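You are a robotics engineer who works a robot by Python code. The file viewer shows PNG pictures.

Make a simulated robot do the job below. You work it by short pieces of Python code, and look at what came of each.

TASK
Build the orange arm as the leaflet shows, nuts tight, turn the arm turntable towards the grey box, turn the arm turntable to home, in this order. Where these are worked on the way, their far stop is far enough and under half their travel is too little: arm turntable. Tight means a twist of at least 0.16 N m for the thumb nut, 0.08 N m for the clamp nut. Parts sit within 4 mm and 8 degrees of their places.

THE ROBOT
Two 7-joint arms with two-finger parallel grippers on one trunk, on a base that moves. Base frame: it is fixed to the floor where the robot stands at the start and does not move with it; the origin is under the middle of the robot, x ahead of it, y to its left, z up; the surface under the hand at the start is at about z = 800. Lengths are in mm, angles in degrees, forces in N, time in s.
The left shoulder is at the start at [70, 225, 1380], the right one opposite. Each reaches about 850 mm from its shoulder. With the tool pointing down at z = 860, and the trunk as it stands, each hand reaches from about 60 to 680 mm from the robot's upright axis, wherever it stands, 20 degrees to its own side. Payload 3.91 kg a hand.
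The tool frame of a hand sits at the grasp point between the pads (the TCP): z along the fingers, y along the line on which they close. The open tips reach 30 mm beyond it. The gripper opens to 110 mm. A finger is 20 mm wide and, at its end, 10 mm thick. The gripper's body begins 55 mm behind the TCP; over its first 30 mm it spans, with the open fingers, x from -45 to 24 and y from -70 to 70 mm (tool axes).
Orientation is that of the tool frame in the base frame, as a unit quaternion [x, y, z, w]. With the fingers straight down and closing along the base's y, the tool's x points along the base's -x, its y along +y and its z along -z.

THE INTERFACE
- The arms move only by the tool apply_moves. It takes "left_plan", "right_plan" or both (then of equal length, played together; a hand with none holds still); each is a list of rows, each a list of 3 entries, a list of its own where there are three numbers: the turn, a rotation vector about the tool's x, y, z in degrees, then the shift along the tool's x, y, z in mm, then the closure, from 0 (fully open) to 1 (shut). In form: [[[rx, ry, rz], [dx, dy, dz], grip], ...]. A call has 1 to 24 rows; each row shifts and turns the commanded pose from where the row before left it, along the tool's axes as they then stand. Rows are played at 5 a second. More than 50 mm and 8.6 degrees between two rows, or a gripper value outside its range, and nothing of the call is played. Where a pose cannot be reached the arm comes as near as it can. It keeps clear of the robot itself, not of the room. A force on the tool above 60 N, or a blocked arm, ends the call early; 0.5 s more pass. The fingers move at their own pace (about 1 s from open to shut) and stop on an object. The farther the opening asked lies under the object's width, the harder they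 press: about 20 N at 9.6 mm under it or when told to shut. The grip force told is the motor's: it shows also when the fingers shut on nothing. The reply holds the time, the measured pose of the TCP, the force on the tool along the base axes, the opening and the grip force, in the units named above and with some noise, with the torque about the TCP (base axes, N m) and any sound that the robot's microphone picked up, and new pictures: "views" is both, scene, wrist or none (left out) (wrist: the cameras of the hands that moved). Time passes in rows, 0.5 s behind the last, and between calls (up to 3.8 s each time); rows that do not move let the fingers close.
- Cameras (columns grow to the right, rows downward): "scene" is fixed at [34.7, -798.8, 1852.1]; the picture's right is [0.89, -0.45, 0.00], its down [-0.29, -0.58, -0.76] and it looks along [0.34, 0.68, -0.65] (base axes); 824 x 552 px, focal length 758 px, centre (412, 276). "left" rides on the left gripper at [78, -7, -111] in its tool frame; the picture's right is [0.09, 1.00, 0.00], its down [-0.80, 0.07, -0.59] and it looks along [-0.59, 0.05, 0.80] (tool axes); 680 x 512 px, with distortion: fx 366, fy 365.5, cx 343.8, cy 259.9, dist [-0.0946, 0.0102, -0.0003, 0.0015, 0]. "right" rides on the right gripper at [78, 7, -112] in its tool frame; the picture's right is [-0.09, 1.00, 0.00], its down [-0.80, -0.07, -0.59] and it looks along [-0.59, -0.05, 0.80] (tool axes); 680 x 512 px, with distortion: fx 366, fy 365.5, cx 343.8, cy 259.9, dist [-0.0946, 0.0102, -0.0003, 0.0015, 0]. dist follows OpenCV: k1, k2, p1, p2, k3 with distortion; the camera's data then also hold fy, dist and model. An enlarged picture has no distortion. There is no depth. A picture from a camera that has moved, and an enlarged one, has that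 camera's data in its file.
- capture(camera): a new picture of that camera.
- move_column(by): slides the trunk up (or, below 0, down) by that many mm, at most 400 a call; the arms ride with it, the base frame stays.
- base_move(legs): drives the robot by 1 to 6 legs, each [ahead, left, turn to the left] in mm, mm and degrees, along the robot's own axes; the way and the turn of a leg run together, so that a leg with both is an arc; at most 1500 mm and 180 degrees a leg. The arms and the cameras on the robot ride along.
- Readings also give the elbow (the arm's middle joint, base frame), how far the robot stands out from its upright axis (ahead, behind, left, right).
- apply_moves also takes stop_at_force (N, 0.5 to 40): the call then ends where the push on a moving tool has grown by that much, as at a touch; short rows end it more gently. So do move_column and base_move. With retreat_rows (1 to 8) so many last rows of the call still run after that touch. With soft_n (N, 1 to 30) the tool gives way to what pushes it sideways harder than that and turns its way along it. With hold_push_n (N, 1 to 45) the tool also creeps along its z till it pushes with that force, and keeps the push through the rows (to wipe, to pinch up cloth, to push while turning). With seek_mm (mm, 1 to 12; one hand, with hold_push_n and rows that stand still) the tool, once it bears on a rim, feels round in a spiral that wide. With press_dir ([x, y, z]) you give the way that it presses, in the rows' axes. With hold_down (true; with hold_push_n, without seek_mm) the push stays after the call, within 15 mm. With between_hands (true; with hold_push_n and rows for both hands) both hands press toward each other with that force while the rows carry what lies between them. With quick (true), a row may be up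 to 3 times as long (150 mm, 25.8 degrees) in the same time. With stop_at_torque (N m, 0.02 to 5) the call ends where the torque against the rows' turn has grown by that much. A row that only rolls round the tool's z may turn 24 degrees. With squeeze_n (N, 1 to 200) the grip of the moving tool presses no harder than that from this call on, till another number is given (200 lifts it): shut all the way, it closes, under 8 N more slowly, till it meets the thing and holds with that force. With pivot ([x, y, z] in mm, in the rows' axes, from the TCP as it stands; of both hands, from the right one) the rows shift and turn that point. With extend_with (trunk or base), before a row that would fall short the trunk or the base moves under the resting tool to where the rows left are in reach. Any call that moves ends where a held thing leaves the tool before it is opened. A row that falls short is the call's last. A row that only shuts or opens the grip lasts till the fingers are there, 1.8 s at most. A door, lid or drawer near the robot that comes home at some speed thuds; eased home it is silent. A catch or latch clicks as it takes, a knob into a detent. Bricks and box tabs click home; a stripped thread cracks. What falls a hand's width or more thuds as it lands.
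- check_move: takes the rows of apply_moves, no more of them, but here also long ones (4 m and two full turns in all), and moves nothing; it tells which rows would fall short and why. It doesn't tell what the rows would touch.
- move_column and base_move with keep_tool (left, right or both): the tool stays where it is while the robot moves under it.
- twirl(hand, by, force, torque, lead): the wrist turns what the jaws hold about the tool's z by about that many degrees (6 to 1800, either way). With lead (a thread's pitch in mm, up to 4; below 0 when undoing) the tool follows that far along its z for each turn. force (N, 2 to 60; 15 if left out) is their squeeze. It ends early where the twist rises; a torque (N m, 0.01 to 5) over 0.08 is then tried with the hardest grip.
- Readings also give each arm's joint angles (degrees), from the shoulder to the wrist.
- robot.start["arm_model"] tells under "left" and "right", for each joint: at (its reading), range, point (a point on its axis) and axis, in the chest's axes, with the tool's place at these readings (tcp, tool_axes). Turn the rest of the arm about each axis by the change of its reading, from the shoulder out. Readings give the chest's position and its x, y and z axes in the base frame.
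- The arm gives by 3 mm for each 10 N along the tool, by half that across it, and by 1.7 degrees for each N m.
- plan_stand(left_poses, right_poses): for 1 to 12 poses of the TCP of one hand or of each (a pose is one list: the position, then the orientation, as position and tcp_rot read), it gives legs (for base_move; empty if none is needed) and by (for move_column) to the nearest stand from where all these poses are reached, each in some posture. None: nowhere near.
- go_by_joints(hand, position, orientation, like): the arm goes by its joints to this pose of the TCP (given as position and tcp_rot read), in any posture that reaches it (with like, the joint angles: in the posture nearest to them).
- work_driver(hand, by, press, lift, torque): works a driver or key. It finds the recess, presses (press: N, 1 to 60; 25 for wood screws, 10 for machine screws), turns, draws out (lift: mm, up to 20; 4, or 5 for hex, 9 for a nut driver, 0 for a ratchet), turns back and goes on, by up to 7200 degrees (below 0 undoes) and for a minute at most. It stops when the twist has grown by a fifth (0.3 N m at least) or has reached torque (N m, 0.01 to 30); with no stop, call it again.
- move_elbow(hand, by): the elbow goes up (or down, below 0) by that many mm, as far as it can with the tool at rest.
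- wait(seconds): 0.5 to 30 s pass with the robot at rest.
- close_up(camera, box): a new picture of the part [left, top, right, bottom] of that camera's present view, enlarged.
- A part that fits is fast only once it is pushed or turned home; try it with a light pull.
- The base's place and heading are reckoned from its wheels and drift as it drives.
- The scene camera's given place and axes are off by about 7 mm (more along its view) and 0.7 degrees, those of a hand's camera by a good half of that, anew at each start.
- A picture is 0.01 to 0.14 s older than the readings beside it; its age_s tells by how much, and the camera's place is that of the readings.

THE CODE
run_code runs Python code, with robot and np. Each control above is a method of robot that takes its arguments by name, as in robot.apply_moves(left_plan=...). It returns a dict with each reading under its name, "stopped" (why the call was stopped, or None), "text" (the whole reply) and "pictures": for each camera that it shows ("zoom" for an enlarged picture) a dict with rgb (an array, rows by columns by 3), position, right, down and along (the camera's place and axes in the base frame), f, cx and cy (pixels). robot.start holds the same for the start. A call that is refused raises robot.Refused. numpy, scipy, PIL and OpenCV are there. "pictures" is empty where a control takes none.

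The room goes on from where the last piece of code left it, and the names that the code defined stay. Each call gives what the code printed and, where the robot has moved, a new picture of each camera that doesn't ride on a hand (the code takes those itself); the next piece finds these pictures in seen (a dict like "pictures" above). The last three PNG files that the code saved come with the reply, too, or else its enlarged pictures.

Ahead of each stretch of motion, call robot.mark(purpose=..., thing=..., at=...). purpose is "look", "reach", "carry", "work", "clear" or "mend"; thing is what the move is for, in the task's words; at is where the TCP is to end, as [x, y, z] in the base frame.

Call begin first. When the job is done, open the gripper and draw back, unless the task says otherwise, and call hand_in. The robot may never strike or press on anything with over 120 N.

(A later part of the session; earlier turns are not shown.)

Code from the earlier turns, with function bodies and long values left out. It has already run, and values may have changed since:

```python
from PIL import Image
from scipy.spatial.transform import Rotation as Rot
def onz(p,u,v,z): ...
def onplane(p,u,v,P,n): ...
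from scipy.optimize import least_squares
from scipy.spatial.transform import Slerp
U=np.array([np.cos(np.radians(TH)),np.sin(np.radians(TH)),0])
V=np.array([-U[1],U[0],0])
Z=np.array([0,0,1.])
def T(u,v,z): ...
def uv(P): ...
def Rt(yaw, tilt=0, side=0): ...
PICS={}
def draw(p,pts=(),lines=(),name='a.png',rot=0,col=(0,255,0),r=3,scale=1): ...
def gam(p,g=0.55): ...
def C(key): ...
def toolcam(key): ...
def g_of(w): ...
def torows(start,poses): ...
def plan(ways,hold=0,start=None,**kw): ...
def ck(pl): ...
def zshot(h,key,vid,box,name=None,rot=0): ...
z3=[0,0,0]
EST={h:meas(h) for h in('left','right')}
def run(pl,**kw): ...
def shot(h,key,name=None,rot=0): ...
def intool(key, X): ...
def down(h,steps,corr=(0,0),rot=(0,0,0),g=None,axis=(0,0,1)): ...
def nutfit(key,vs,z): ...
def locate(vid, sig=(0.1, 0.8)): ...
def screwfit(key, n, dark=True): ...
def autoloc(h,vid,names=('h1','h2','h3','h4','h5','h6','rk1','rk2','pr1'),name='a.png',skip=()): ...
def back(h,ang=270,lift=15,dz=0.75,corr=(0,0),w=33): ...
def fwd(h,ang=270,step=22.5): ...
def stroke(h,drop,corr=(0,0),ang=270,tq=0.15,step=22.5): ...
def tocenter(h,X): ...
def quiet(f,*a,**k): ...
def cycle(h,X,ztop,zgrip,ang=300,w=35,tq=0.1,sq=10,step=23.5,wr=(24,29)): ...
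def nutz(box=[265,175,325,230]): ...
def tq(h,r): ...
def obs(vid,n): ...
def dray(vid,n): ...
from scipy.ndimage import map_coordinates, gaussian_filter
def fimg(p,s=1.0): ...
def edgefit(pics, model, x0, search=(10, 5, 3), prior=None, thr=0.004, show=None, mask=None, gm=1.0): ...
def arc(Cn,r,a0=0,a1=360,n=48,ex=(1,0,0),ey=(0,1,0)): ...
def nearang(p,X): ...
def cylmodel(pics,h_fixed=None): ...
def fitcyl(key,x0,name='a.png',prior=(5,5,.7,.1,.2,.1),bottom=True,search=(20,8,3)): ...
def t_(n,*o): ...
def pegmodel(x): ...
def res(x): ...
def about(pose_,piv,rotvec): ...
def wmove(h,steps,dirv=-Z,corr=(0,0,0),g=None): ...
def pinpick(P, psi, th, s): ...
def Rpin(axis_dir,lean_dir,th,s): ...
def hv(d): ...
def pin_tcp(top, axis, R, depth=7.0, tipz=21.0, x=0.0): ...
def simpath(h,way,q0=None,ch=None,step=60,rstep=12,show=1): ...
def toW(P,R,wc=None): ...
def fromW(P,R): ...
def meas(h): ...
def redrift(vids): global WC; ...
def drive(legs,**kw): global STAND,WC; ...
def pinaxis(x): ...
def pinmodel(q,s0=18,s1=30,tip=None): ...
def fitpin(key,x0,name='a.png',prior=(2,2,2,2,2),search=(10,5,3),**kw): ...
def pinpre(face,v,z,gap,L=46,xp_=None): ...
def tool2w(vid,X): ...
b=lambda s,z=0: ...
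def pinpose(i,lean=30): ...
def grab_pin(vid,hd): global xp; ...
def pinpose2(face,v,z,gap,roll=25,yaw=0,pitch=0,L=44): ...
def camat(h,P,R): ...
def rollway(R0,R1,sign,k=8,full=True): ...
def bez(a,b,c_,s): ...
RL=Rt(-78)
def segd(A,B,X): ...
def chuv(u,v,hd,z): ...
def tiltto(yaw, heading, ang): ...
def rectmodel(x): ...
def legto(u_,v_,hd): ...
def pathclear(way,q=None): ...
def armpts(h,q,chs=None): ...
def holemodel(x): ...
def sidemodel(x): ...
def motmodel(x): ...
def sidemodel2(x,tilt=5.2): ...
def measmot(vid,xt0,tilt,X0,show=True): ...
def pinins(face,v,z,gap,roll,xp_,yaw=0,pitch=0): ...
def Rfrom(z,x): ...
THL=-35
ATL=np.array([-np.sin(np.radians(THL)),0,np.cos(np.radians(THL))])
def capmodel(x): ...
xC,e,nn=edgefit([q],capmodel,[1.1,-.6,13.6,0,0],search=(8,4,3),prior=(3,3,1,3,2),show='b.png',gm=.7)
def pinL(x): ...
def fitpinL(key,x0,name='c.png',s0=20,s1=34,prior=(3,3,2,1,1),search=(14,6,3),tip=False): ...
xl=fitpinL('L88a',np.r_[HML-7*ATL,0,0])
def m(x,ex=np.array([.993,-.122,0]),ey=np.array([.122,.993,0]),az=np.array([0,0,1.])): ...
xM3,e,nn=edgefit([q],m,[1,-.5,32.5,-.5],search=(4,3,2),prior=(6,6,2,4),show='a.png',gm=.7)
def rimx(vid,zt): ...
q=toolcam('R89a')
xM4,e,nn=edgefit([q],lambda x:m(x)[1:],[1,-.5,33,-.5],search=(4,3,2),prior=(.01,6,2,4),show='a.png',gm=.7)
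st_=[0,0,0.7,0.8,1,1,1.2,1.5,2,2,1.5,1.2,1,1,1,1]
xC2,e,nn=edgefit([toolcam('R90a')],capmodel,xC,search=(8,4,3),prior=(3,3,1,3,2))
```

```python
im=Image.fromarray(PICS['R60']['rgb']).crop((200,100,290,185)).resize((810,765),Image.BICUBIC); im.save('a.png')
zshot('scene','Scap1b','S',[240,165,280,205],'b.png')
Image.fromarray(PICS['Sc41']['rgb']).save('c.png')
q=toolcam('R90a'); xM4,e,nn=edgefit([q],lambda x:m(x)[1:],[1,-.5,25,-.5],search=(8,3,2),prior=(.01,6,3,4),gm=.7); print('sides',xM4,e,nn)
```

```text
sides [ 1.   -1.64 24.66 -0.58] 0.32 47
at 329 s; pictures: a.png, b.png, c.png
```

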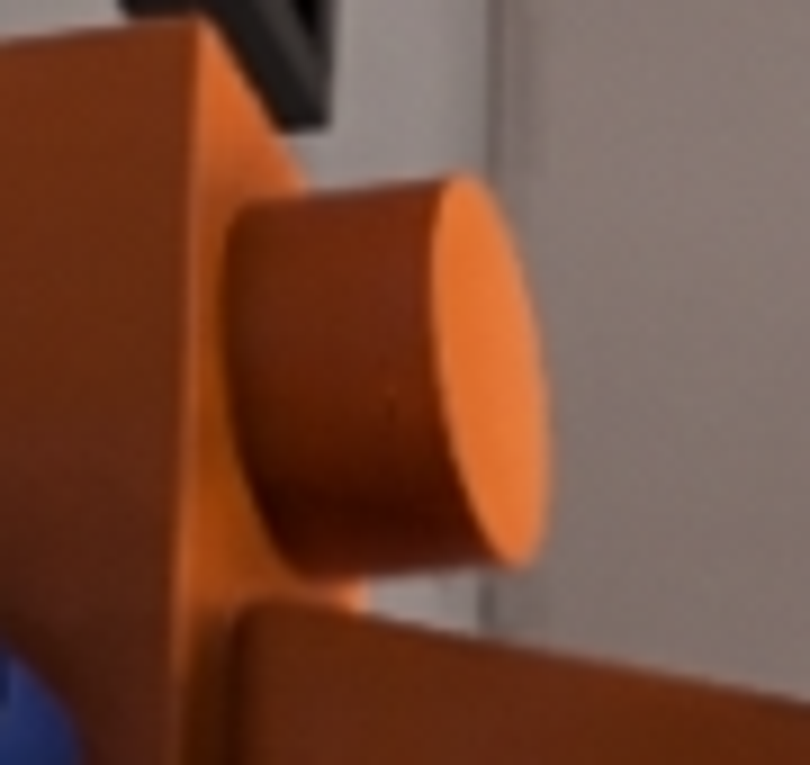

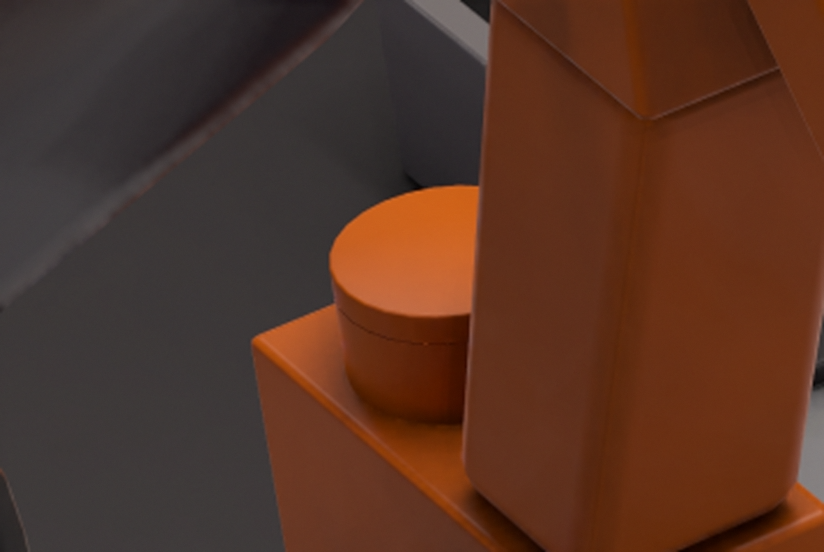

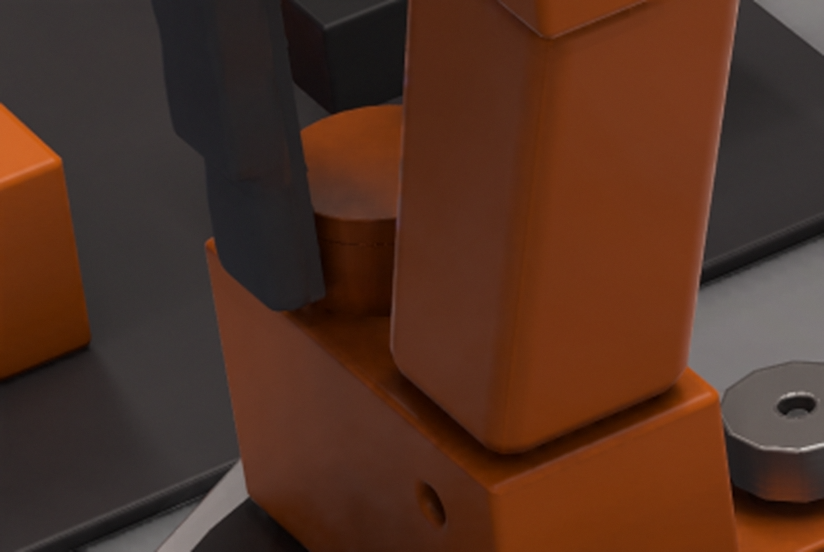

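```python
r=run(down('right',[0,0,0.6,0.7,0.8,1,1,1,1,1,1,1],corr=(0,-1.1)),stop_at_force=9)
shot('right','R91'); zshot('right','R91a','R91',[270,130,430,290]); draw(gam(C('R91a'),.7),name='a.png')
xC2,e,nn=edgefit([toolcam('R91a')],capmodel,xC,search=(8,4,3),prior=(3,3,1,3,2)); print('cap',xC2,e,nn)
q=toolcam('R91a'); xM4,e,nn=edgefit([q],lambda x:m(x)[1:],[1,-.5,24.66+EST['right'][0][2]-1162.5,-.5],search=(8,3,2),prior=(.01,6,3,4),gm=.7); print('sides',xM4,e,nn)
zshot('scene','Sc91','S',[245,100,305,150],'c.png')
```

```text
t=331.5 stopped=None
 right: uv=[ 471.4  392.1 1156.9] F=[1.1, 0.2, 3.6] M=[-0.08, -0.18, -0.02] w=34.7 gf=20.5 q=[102.9, -8.3, -110.1, 79.7, -68.9, 16.6, 120.9] elbow=[ 514.  111. 1505.] 
 chest [ 124.  115. 1446.] ["right joints allow a turn about the tool's z of: [60.0, -140.0]", 'heard: snap', 'stops so far: 1, the hardest at 83 N']
  est right [ 471.7  395.2 1156.8] yaw 94.9 z [-0.02, 0.017, -1.0]
cap [ 1.18 -0.57 13.45 -1.    0.17] 0.38 77
sides [ 1.   -0.45 18.78 -0.65] 0.28 44
at 332 s; pictures: scene, a.png, c.png
```

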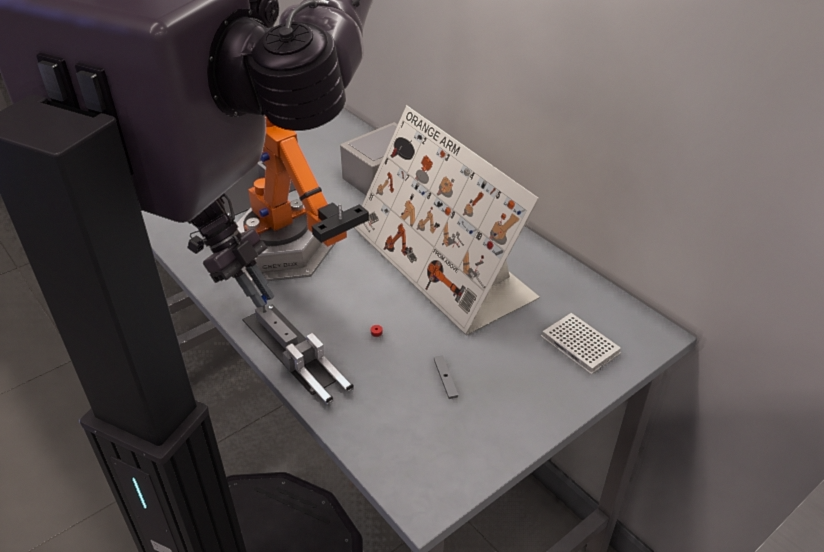

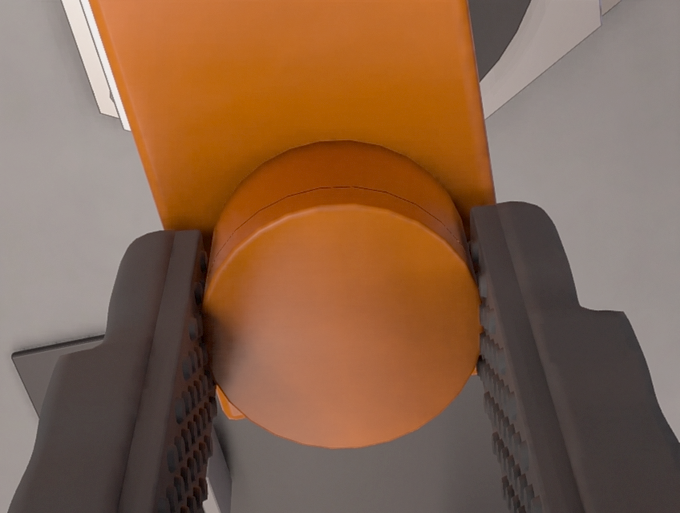

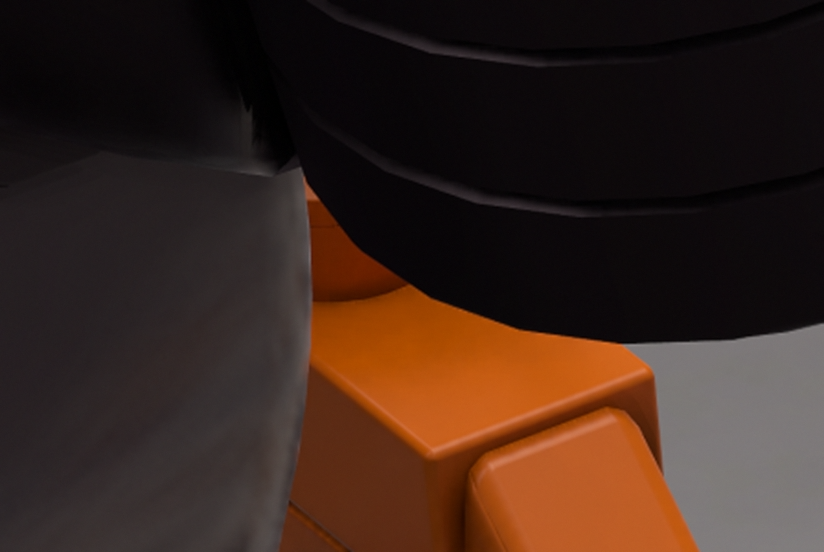

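```python
robot.mark(purpose='work',thing='cap, light pull (right hand); left hand lifts pin 3',at=(EST['right'][0]+2*Z).round().tolist())
pl={**down('right',[-1.5,-1.5,-1,-0.8,-0.7,0,0]),**wmove('left',[2,4,5,5,5,5,5],dirv=Z)}
r=run(pl,stop_at_force=11)
shot('left','L92'); zshot('left','L92a','L92',[270,100,420,270]); xl=fitpinL('L92a',xl,s1=52,prior=(1,1,1,3,3),search=(8,4,3))
zshot('scene','Sc92','S',[245,100,305,150],'a.png')
```

```text
t=333.3 stopped=None
 right: uv=[ 471.5  391.9 1157.1] F=[0.7, 0.2, -3.0] M=[0.02, -0.11, -0.01] w=34.7 gf=20.3 q=[103.0, -8.1, -110.0, 80.1, -68.9, 16.4, 121.0] elbow=[ 514.  108. 1507.]
 left: uv=[322.9 241.1 916.1] F=[0.5, 1.0, 0.5] M=[0.04, -0.01, -0.02] w=14.7 gf=20.1 q=[55.4, 42.5, -121.5, 108.0, -14.6, -12.8, 36.2] elbow=[ 182.  592. 1307.] 
 chest [ 125.  115. 1447.] ["left joints allow a turn about the tool's z of: [220.0, -150.0]", "right joints allow a turn about the tool's z of: [60.0, -140.0]", 'stops so far: 1, the hardest at 83 N']
  est right [ 471.8  395.1 1157. ] yaw 94.9 z [-0.02, 0.018, -1.0]
  est left [323.4 244.6 915.1] yaw -60.2 z [0.281, -0.499, -0.819]
pin rear [ 2.69  0.02 19.88] head mid [ 6.74  0.03 25.59] angles [0.37 0.06] 0.31 112
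at 333 s; pictures: scene, c.png, a.png
```

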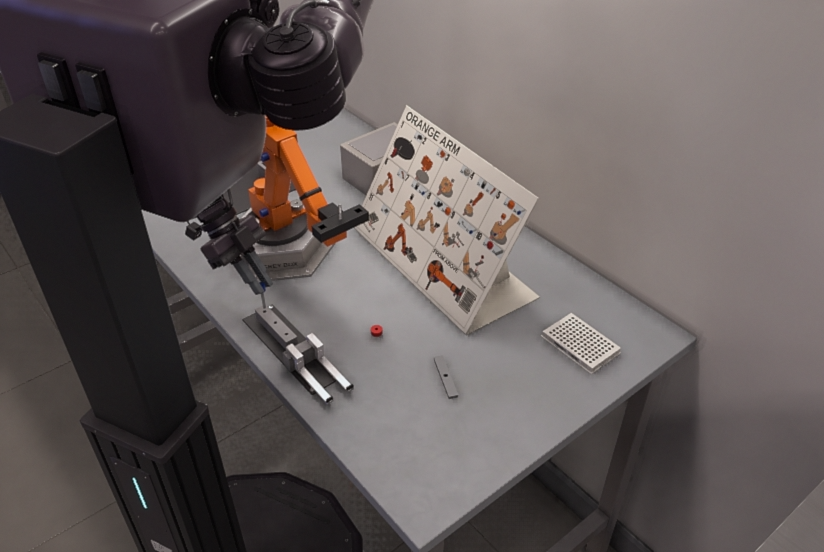

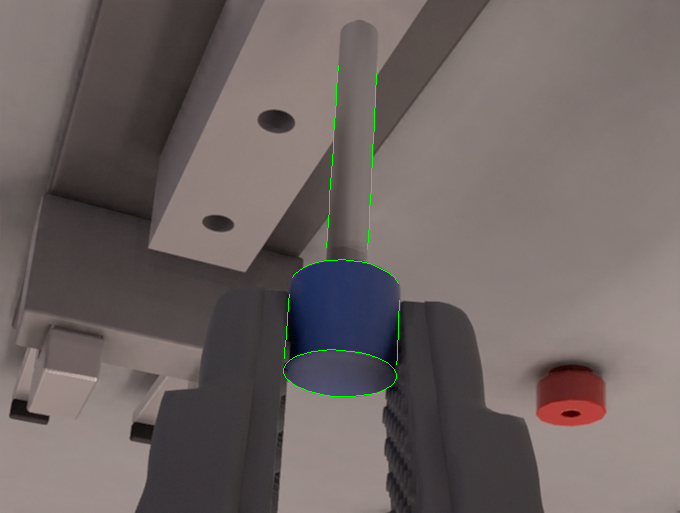

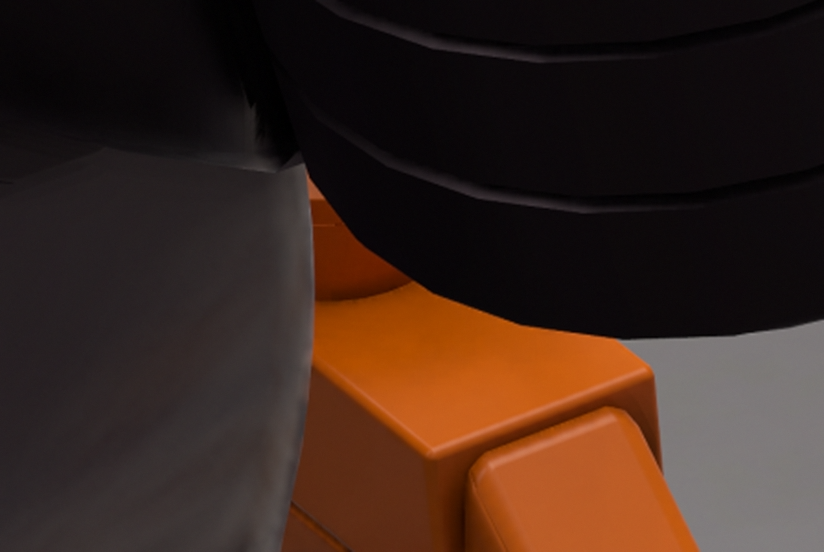

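```python
draw(gam(C('L85h'),.6),name='a.png')
c=C('R85b'); BX=np.array([onz(c,*p,807.5) for p in[(209,33),(138,122),(447,461),(520,391)]]); print(uv(BX.mean(0)).round(1),uv(onz(c,339,265,807.5)).round(1),np.linalg.norm(BX-np.roll(BX,1,0),axis=1).round(1))
d=uv(BX[2]+BX[3]-BX[0]-BX[1]); BANG=np.degrees(np.arctan2(d[1],d[0])); print('bar heading',BANG)
print('hole Se80',uv(onplane(C('Se80'),331,377,T(449.7,0,0),U)).round(1),'L85',uv(onplane(C('L85'),510,66,T(449.7,0,0),U)).round(1)); t_('hole',(C('Se80'),331,377),(C('L85'),510,66))
```

```text
[503.  -97.8 807.5] [503.2 -97.6 807.5] [98.3 17.2 98.1 17.7]
bar heading 65.20366922228894
hole Se80 [449.7 205.3 988.6] L85 [449.7 203.8 983.8]
hole [448.1 203.9 989.6] [0.8, 0.8]
at 333 s; pictures: a.png
```

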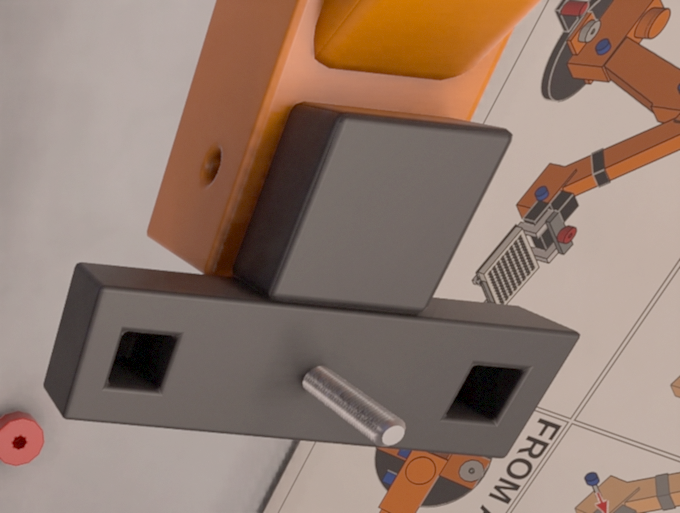

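```python
def pin3pose(H,gap,x_):
    a=pinL(x_); Ri=Rot.from_rotvec(-V*90,degrees=True)*RL*Rot.from_euler('y',THL,degrees=True)*Rot.align_vectors([ATL],[a])[0]
    return H-U*(gap+57.6)-Ri.apply(x_[:3]),Ri
H3=T(449,204.3,988.3); P3,R3=pin3pose(H3,9,xl); print(uv(P3).round())
BARC=BX.mean(0); RB=Rt(12+BANG)
robot.mark(purpose='clear',thing='cap',at=(EST['right'][0]+40*Z).round().tolist())
EST['right']=meas('right'); r=quiet(run,{'right_plan':[[z3,z3,g_of(52)]]})
P,R=EST['right']; Rl=EST['left'][1]
wr_=[(P+42*Z,R,g_of(52)),(T(570,260,1180),Rt(90),g_of(48)),(T(580,30,1040),Rt(82),g_of(40)),(BARC+T(0,0,72),RB,g_of(36))]
sl=Slerp([0,1],Rot.from_quat([Rl.as_quat(),R3.as_quat()]))
wl=[(T(325,236,962),sl(.35),1.0),(P3-22*U,sl(.9),1.0),(P3,R3,1.0)]
pl=plan({'left':wl,'right':wr_},rad=40,hold=1)
robot.mark(purpose='carry',thing='pin 3 (left hand); right hand reaches for the clamp bar',at=P3.round().tolist())
if ck(pl):
    r=run(pl)
    shot('left','L93','a.png'); zshot('left','L93a','L93',[290,70,410,200]); draw(gam(C('L93a'),.6),name='b.png'); zshot('scene','Sp93','S',[275,200,345,260],'c.png'); shot('right','R93')
```

```text
[365. 214. 988.]
20 every row is in reach
t=339.2 stopped=None
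 left: uv=[363.8 210.  990.4] F=[-0.1, 0.2, 0.6] M=[0.0, -0.02, 0.03] w=14.7 gf=20.0 q=[26.2, 37.7, -120.0, 90.8, 58.4, 20.2, -50.1] elbow=[ 114.  542. 1222.]
 right: uv=[500.5 -99.3 880.6] F=[-0.4, -0.1, 0.4] M=[0.0, 0.0, -0.03] w=36.5 gf=0.1 q=[59.5, 69.6, -122.4, 103.4, -30.7, -21.5, 73.9] elbow=[ 484. -274. 1378.] 
 chest [ 125.  112. 1447.] ["left joints allow a turn about the tool's z of: [130.0, -290.0]", "right joints allow a turn about the tool's z of: [100.0, -250.0]", 'stops so far: 1, the hardest at 83 N']
  est left [365.  213.6 988.9] yaw -89.0 z [0.918, -0.396, -0.003]
  est right [503.4 -96.9 880.1] yaw 77.3 z [-0.004, 0.001, -1.0]
at 339 s; pictures: scene, a.png, b.png, c.png
```

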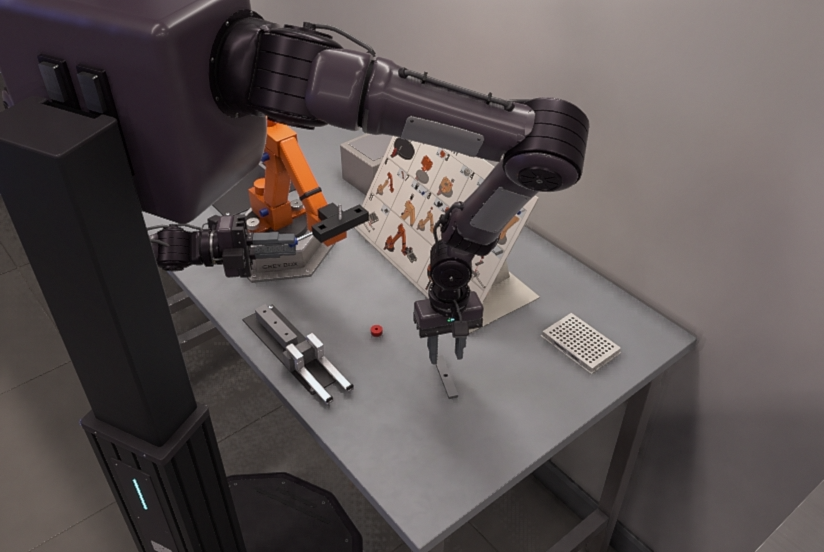

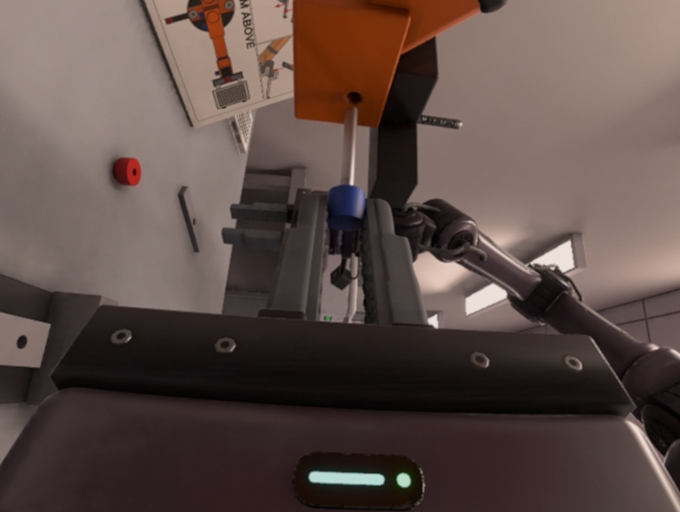

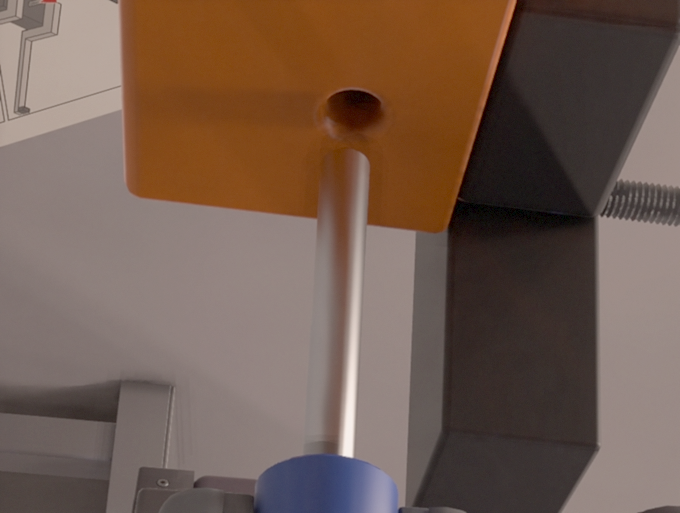

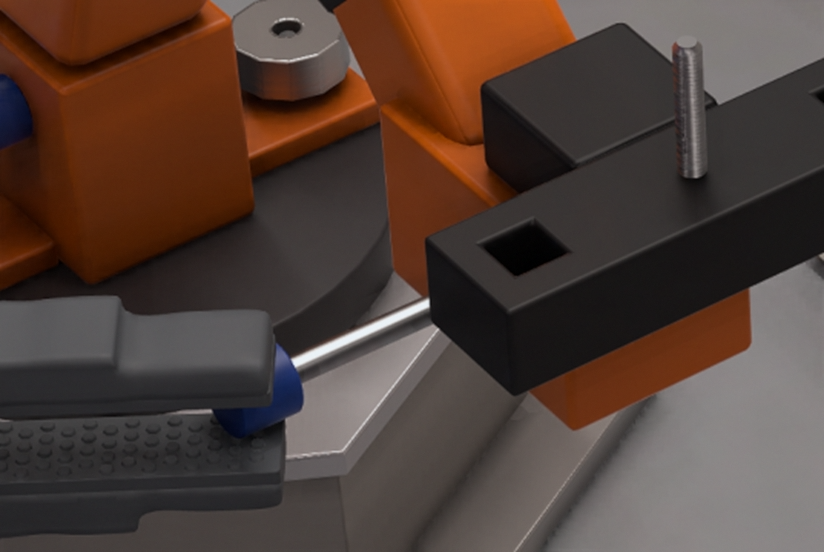

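```python
c=C('L93a'); cs=C('Sp93')
Kc=t_('block corner',(c,128,195),(cs,573,431)); t_('bar corner bot',(c,444,431),(cs,429,315)); t_('bar corner top',(c,598,447),(cs,426,238))
zshot('left','L93b','L93',[270,80,420,250]); xl=fitpinL('L93b',xl,s1=52,prior=(1,1,1,3,3),search=(8,4,3))
a=pinL(xl); ax=[tool2w('L93',xl[:3]+s*a) for s in(14,35,57.6,67)]; print([uv(x).round(1).tolist() for x in ax])
zshot('left','L93z','L93',[332,80,376,124]); cz=C('L93z')
for u_ in(448,449,450): print(u_,uv(onplane(c,354,109,T(u_+.6,0,0),U)).round(1))
draw(gam(cz,.6),pts=ax[2:],lines=[arc(ax[3],3.5,ex=V,ey=Z)],name='a.png',r=6); draw(cs,pts=ax,name='b.png',r=6)
```

```text
block corner [449.1 184.7 960.1] [0.3, 0.3]
bar corner bot [ 417.9  183.8 1005. ] [0.3, 0.3]
bar corner top [ 418.2  182.1 1025.5] [0.2, 0.2]
pin rear [ 2.79  0.09 19.6 ] head mid [ 6.78  0.09 25.35] angles [-0.23 -0.02] 0.56 113
[[396.6, 204.4, 988.8], [417.6, 204.2, 988.8], [440.2, 204.0, 988.7], [449.6, 203.9, 988.7]]
448 [448.6 205.1 989.3]
449 [449.6 204.1 989.4]
450 [450.6 203.  989.4]
at 339 s; pictures: c.png, a.png, b.png
```

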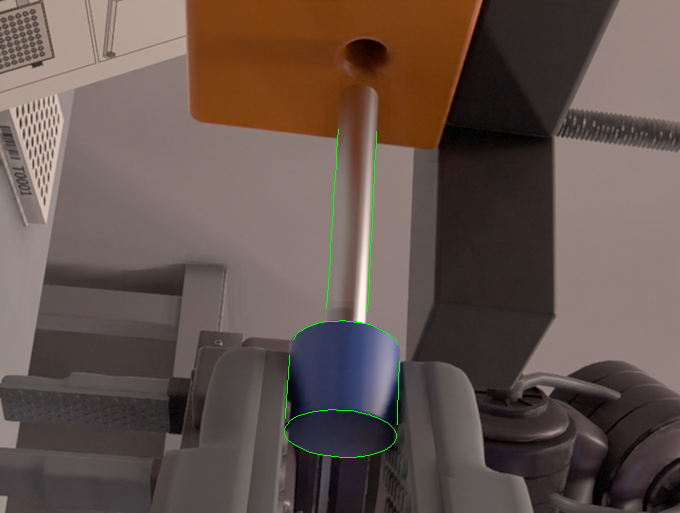

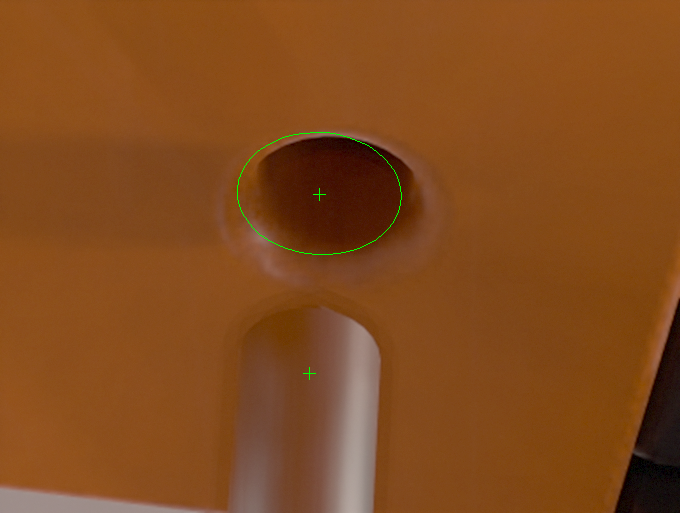

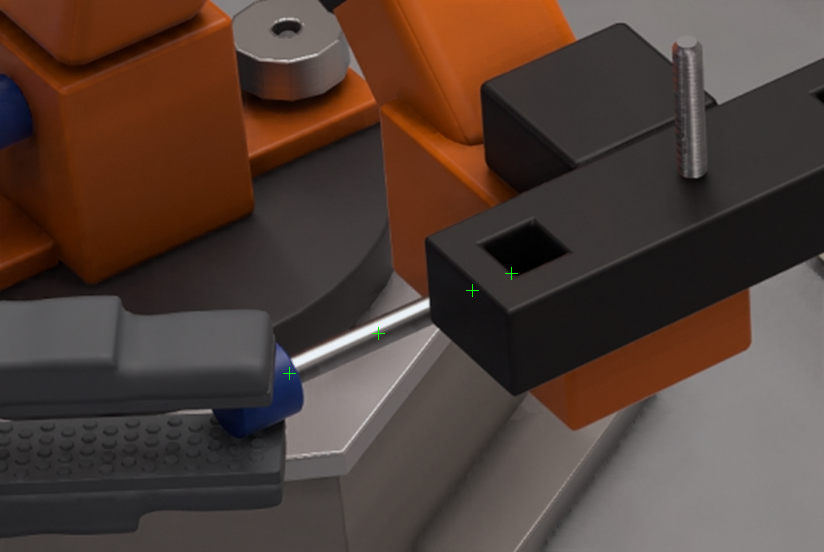

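```python
zshot('right','R93a','R93',[250,20,440,290]); q=toolcam('R93a')
def barmodel(x,L=(44,-30)):
    c=np.array(x[:3]); Rz=Rot.from_euler('z',x[3],degrees=True)
    return [arc(c,x[5],0,360,30)]+[np.linspace(c+Rz.apply([L[0],s*x[4],0]),c+Rz.apply([L[1],s*x[4],0]),30) for s in(1,-1)]+[np.linspace(c+Rz.apply([-49.1,-7,0]),c+Rz.apply([-49.1,7,0]),8)]
X0=intool('R93',BARC); print(X0)
xb,e,nn=edgefit([q],barmodel,np.r_[X0,0,8.9,4.2],search=(12,6,3),prior=(6,6,1,5,.5,.5),show='a.png',gm=.7); print(xb,e,nn)
```

```text
[ 0.94 -0.39 72.64]
[ 1.88 -1.28 73.39  0.04  8.79  4.24] 0.15 104
at 339 s; pictures: a.png
```

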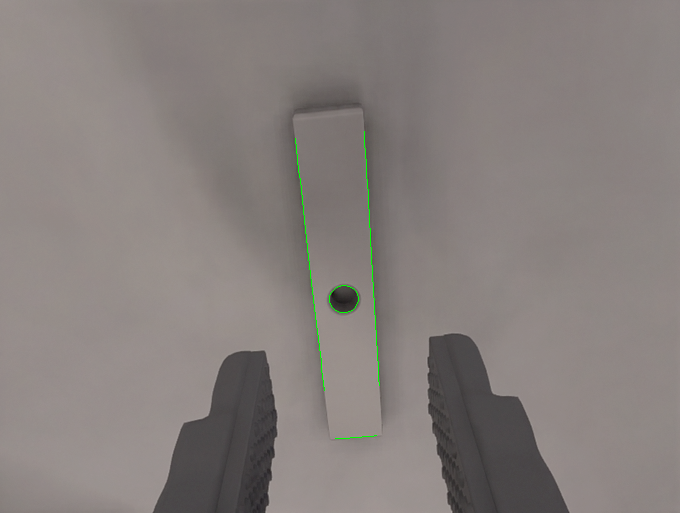

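```python
robot.mark(purpose='work',thing='pin 3 into the forearm (left hand); right hand reaches for the clamp bar',at=(EST['left'][0]+52*U).round().tolist())
st_=[1,2.5,2.5,1.5,1.5,1.5,2,2,2,2,2,3,4,4,3,3,2,2,2,2,2]
pl={**wmove('left',st_,dirv=U,corr=0.65*Z-0.2*V),**down('right',[2,4,5,5,5,5,5,5,4,3,2]+[0]*(len(st_)-11),corr=(1.8,-0.8),g=g_of(32))}
r=run(pl,stop_at_force=6)
shot('left','L94'); zshot('left','L94a','L94',[270,90,420,260]); draw(gam(C('L94a'),.6),name='b.png'); zshot('scene','Sp94','S',[275,200,345,260],'a.png')
```

```text
t=343.9 stopped=None
 left: uv=[411.4 210.1 989.5] F=[-2.6, -2.3, 0.5] M=[0.01, -0.04, 0.02] w=14.7 gf=20.2 q=[28.8, 34.8, -116.3, 87.8, 54.1, 18.4, -47.0] elbow=[ 133.  532. 1218.]
 right: uv=[ 501.9 -101.   836.1] F=[0.6, -0.3, -0.2] M=[-0.01, 0.03, 0.01] w=31.5 gf=0.2 q=[53.4, 62.6, -122.2, 94.0, -25.1, -19.6, 73.6] elbow=[ 490. -252. 1347.] 
 chest [ 125.  111. 1448.] ["left joints allow a turn about the tool's z of: [130.0, -290.0]", "right joints allow a turn about the tool's z of: [110.0, -250.0]", 'stops so far: 1, the hardest at 83 N']
  est left [412.4 213.3 989.3] yaw -84.7 z [0.918, -0.396, -0.003]
  est right [503.9 -98.5 835.1] yaw 77.4 z [-0.005, -0.001, -1.0]
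at 344 s; pictures: scene, b.png, a.png
```

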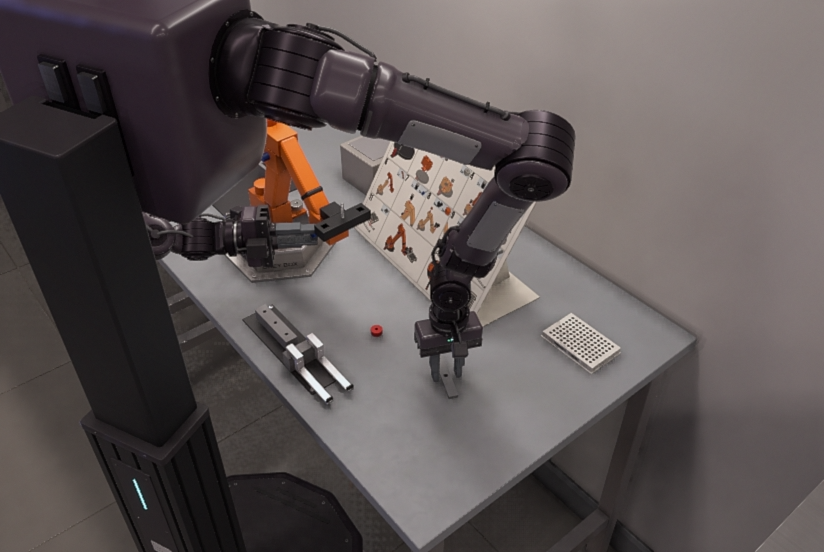

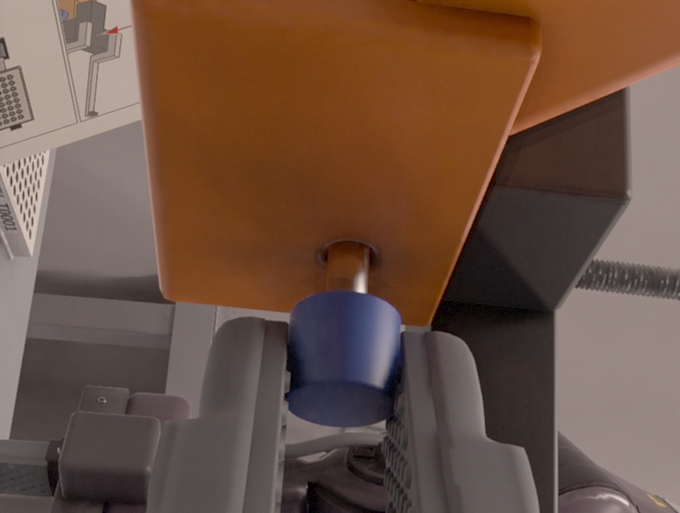

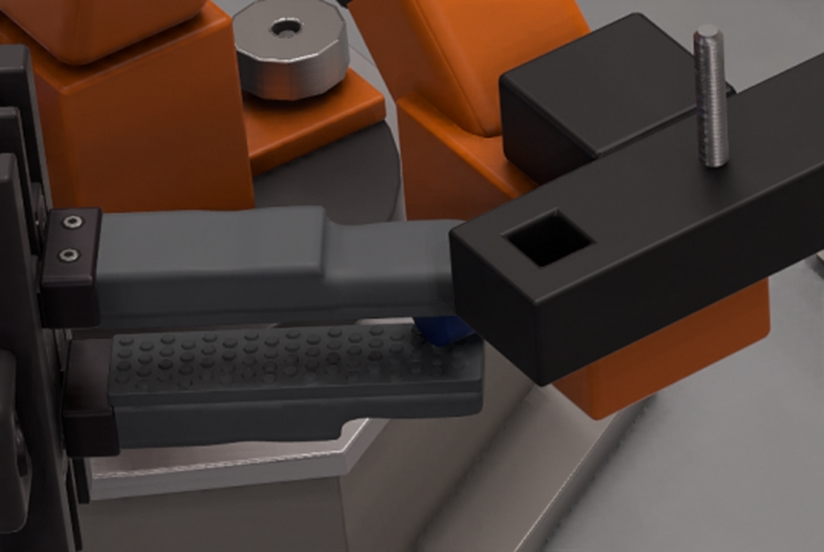

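```python
x94=fitpinL('L94a',xl,s0=18,s1=23,prior=(1,1,1,3,3),search=(8,4,3)); a=pinL(x94)
print([uv(tool2w('L94',x94[:3]+s*a)).round(1).tolist() for s in(7,14,24,57.6)])
c=C('L94a'); cs=C('Sp94')
t_('block corner',(c,164,300),(cs,594,420)); t_('bar corner top +v',(c,553,310),(cs,596,158))
zshot('left','L94z','L94',[318,150,378,210]); draw(gam(C('L94z'),.6),name='a.png')
for n,p in[('front bot',(164,300)),('front top',(429,325)),('rear top',(541,20))]: print(n,uv(onplane(c,*p,T(453.5,0,0),U)).round(1))
print('hole',uv(onplane(c,349,256,T(453.3,0,0),U)).round(1))
print('block front edge in scene',[uv(onz(cs,*p,960.5)).round(1).tolist() for p in[(594,420),(769,335)]],[uv(onz(C('Sp93'),*p,960.5)).round(1).tolist() for p in[(573,431),(750,347)]])
print('bar edge',[uv(onz(cs,*p,1025)).round(1).tolist() for p in[(537,297),(823,160)]],[uv(onz(C('Sp93'),*p,1025)).round(1).tolist() for p in[(510,310),(823,163)]])
```

```text
pin rear [ 2.82  0.11 19.58] head mid [ 6.84  0.08 25.31] angles [ 0.05 -0.25] 0.45 112
[[437.1, 204.2, 989.3], [444.1, 204.2, 989.3], [454.1, 204.1, 989.2], [487.7, 204.0, 988.9]]
block corner [454.4 184.8 960.4] [0.4, 0.4]
bar corner top +v [ 459.5  183.6 1024.9] [0.3, 0.3]
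front bot [453.5 187.1 960.9]
front top [ 453.5  186.3 1003.9]
rear top [ 453.5  253.3 1005.4]
hole [453.3 205.2 989.3]
block front edge in scene [[454.0, 184.3, 960.5], [498.3, 184.8, 960.5]] [[448.6, 184.0, 960.5], [492.8, 183.9, 960.5]]
bar edge [[424.5, 152.8, 1025.0], [493.8, 154.0, 1025.0]] [[418.1, 152.7, 1025.0], [493.2, 153.2, 1025.0]]
at 344 s; pictures: c.png, a.png
```

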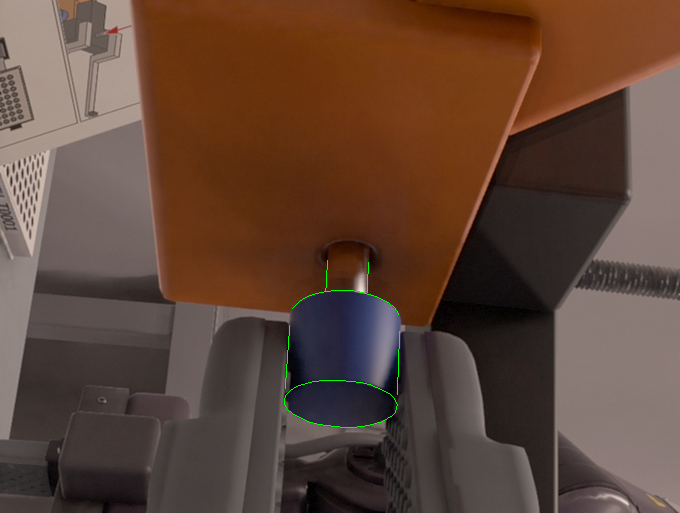

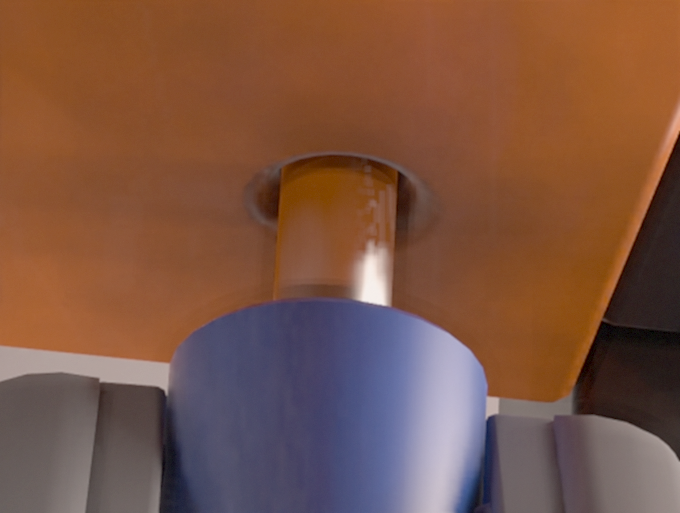

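```python
P,R=EST['left']; Hh=T(460,204.1,989.2); ps=[]
for (yw,pt,adv) in[(0.5,0,-1.0),(1.1,0,-1.0),(1.1,-0.7,0),(1.1,0.0,0.7),(1.1,0.7,1.4),(0.9,0,2.2),(0.9,0,3.2),(0.9,0,4.2)]:
    P2,R2=about((P,R),Hh,Z*yw-V*pt); ps.append((P2-0.6*V+adv*U,R2,1.0))
r=run({'left_plan':torows((P,R),ps)},stop_at_force=4)
shot('left','L95'); zshot('left','L95a','L95',[270,90,420,260]); draw(gam(C('L95a'),.6),name='b.png'); zshot('scene','Sp95','S',[275,200,345,260],'a.png')
```

```text
t=346.1 stopped=None
 left: uv=[414.  209.6 989.5] F=[0.4, -1.3, 0.1] M=[0.01, 0.01, -0.03] w=14.7 gf=19.6 q=[28.4, 34.4, -115.7, 87.5, 54.5, 17.9, -47.4] elbow=[ 135.  533. 1219.] 
 chest [ 125.  110. 1448.] ["left joints allow a turn about the tool's z of: [130.0, -290.0]", 'stops so far: 1, the hardest at 83 N']
  est left [415.5 212.4 989.5] yaw -129.0 z [0.924, -0.382, -0.002]
at 346 s; pictures: scene, b.png, a.png
```

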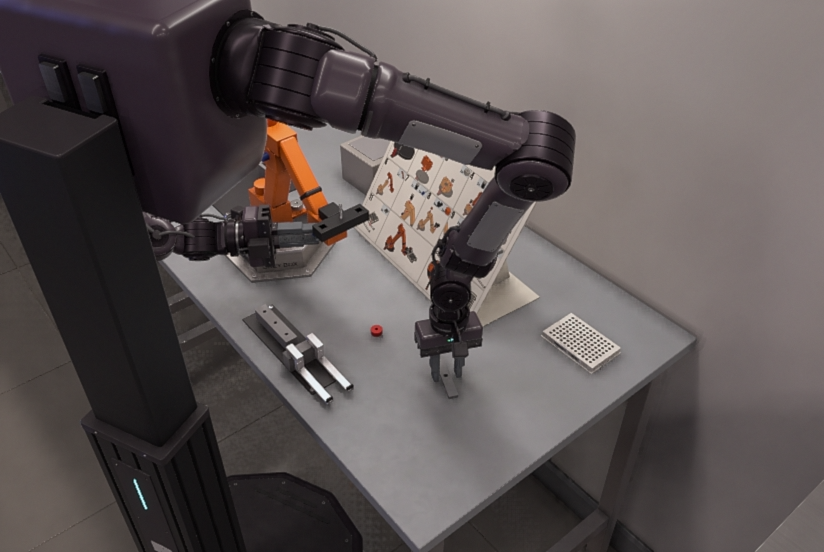

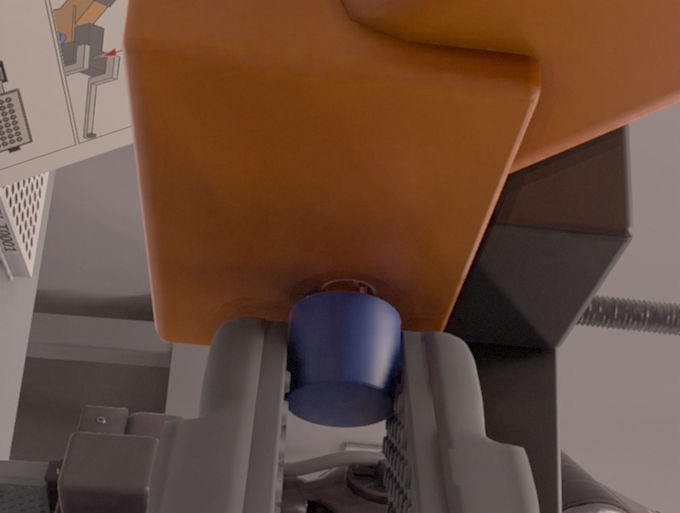

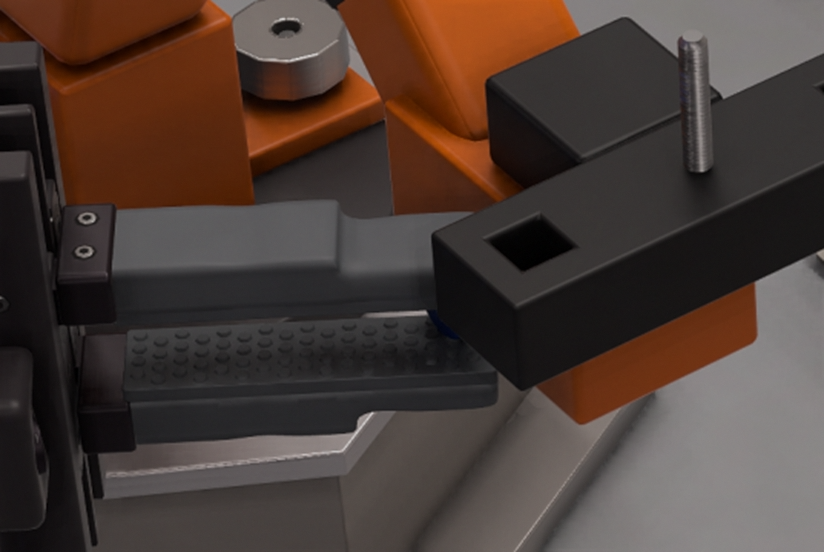

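```python
shot('right','R95'); zshot('right','R95a','R95',[250,40,450,320]); q=toolcam('R95a')
xb,e,nn=edgefit([q],barmodel,[0,-.5,28,0,8.79,4.24],search=(12,6,3),prior=(6,6,1.5,5,.2,.2),show='c.png',gm=.7); print(xb,e,nn)
pl=wmove('left',[1.2,1,1,0.8,0.8,0.6,0],dirv=hv(0.5))
dzb=float(np.clip(xb[2]-24.8,0,4))
pl['right_plan']=[[[0,0,float(xb[3])],[float(xb[0]),float(xb[1]+.5),dzb*.6],g_of(32)],[z3,[0,0,dzb*.4],g_of(32)]]+[[z3,z3,g_of(32)]]*5
r=run(pl,stop_at_force=5)
shot('left','L96'); zshot('left','L96a','L96',[300,150,400,240]); draw(gam(C('L96a'),.6),name='b.png'); zshot('scene','Sp96','S',[275,200,345,260],'a.png')
```

```text
[-0.31  0.84 27.83  0.07  8.81  4.24] 0.25 104
t=347.9 stopped=None
 left: uv=[418.6 209.5 990.5] F=[-0.4, -1.9, 0.7] M=[0.02, 0.0, -0.04] w=14.7 gf=19.8 q=[28.7, 34.1, -115.4, 87.4, 54.1, 17.6, -47.2] elbow=[ 138.  532. 1217.]
 right: uv=[ 501.  -101.9  832.6] F=[-0.4, 0.3, 0.0] M=[-0.02, 0.03, 0.01] w=31.5 gf=0.1 q=[52.9, 62.0, -122.2, 93.5, -24.7, -19.6, 73.8] elbow=[ 489. -251. 1344.] 
 chest [ 125.  110. 1448.] ["left joints allow a turn about the tool's z of: [140.0, -290.0]", "right joints allow a turn about the tool's z of: [110.0, -250.0]", 'stops so far: 1, the hardest at 83 N']
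  est left [420.5 212.5 989.7] yaw -156.8 z [0.924, -0.382, -0.002]
  est right [503.8 -97.5 832.2] yaw 77.3 z [-0.005, -0.002, -1.0]
at 348 s; pictures: scene, c.png, b.png, a.png
```

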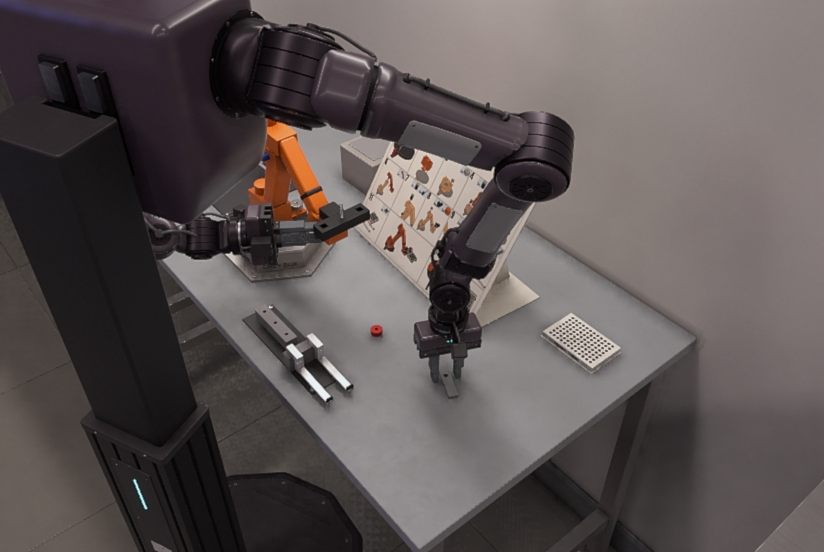

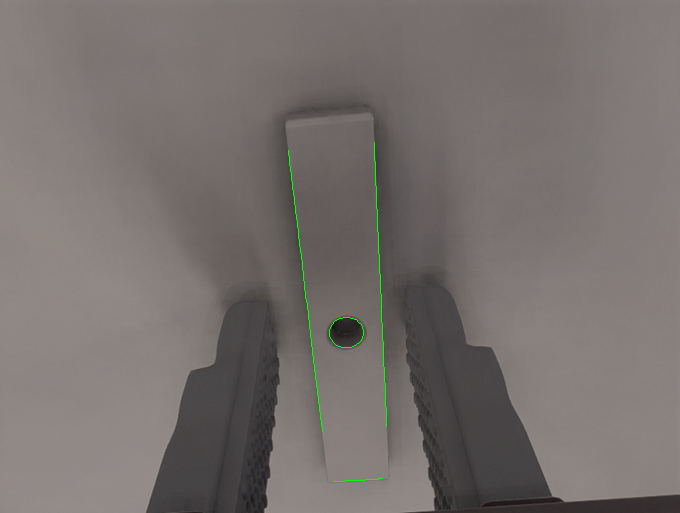

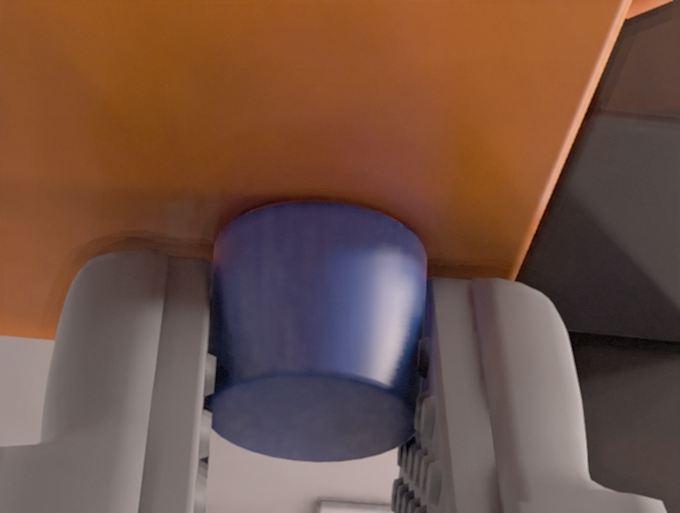

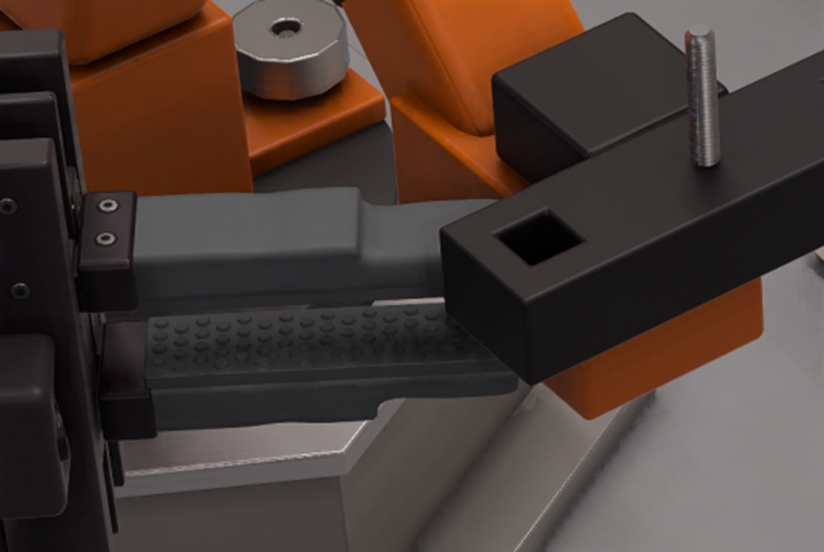

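```python
a_,b_=C('R68f'),C('Sfork'); FK={}
for n,p1,p2 in[('A-u-v',(430,191),(272,240)),('A-u+v',(568,198),(205,166)),('A+u+v',(552,250),(241,147)),('A+u-v',(415,241),(308,219)),('B-u-v',(382,353),(396,171)),('B-u+v',(509,363),(329,98)),('B+u+v',(496,404),(365,81)),('B+u-v',(370,396),(432,151)),('A root-u',(396,159),(279,308)),('A root+u',(383,205),(314,288)),('A seam-u',(416,175),(274,265)),('A stop+u+v',(75,193),(484,464)),('A stop-u+v',(81,139),(447,486)),('A stop+u-v',(56,192),(493,473)),('B stop+u-v',(37,341),(618,398)),('A tipbot',(63,133),(458,519)),('holder-u+v',(568,158),(184,199)),('holder-u-v',(489,154),(224,241))]:
    FK[n]=t_(n,(a_,*p1),(b_,*p2))
```

```text
A-u-v [295.9  71.4 849.9] [0.1, 0.1]
A-u+v [295.  105.9 853.9] [0.2, 0.2]
A+u+v [308.9 108.2 851. ] [0.0, 0.0]
A+u-v [308.4  71.  850.9] [0.0, 0.0]
B-u-v [339.4  71.1 850.7] [0.1, 0.1]
B-u+v [338.8 105.3 855. ] [0.2, 0.2]
B+u+v [352.6 107.7 851.5] [0.0, 0.0]
B+u-v [352.3  71.3 850.4] [0.0, 0.0]
A root-u [295.4  72.3 820.3] [0.2, 0.2]
A root+u [307.7  72.1 820.7] [0.1, 0.1]
A seam-u [294.5  70.2 841.2] [0.4, 0.4]
A stop+u+v [308.4 -15.6 820.3] [0.1, 0.1]
A stop-u+v [294.5 -16.4 821.5] [0.6, 0.6]
A stop+u-v [307.9 -21.3 822. ] [0.2, 0.2]
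B stop+u-v [351.5 -21.3 822.4] [0.2, 0.2]
A tipbot [295.5 -19.6 809.3] [0.2, 0.2]
holder-u+v [287.8 108.2 842.7] [0.2, 0.2]
holder-u-v [288.4  87.9 840.9] [0.4, 0.4]
at 348 s; pictures: none, as the robot has not moved
```

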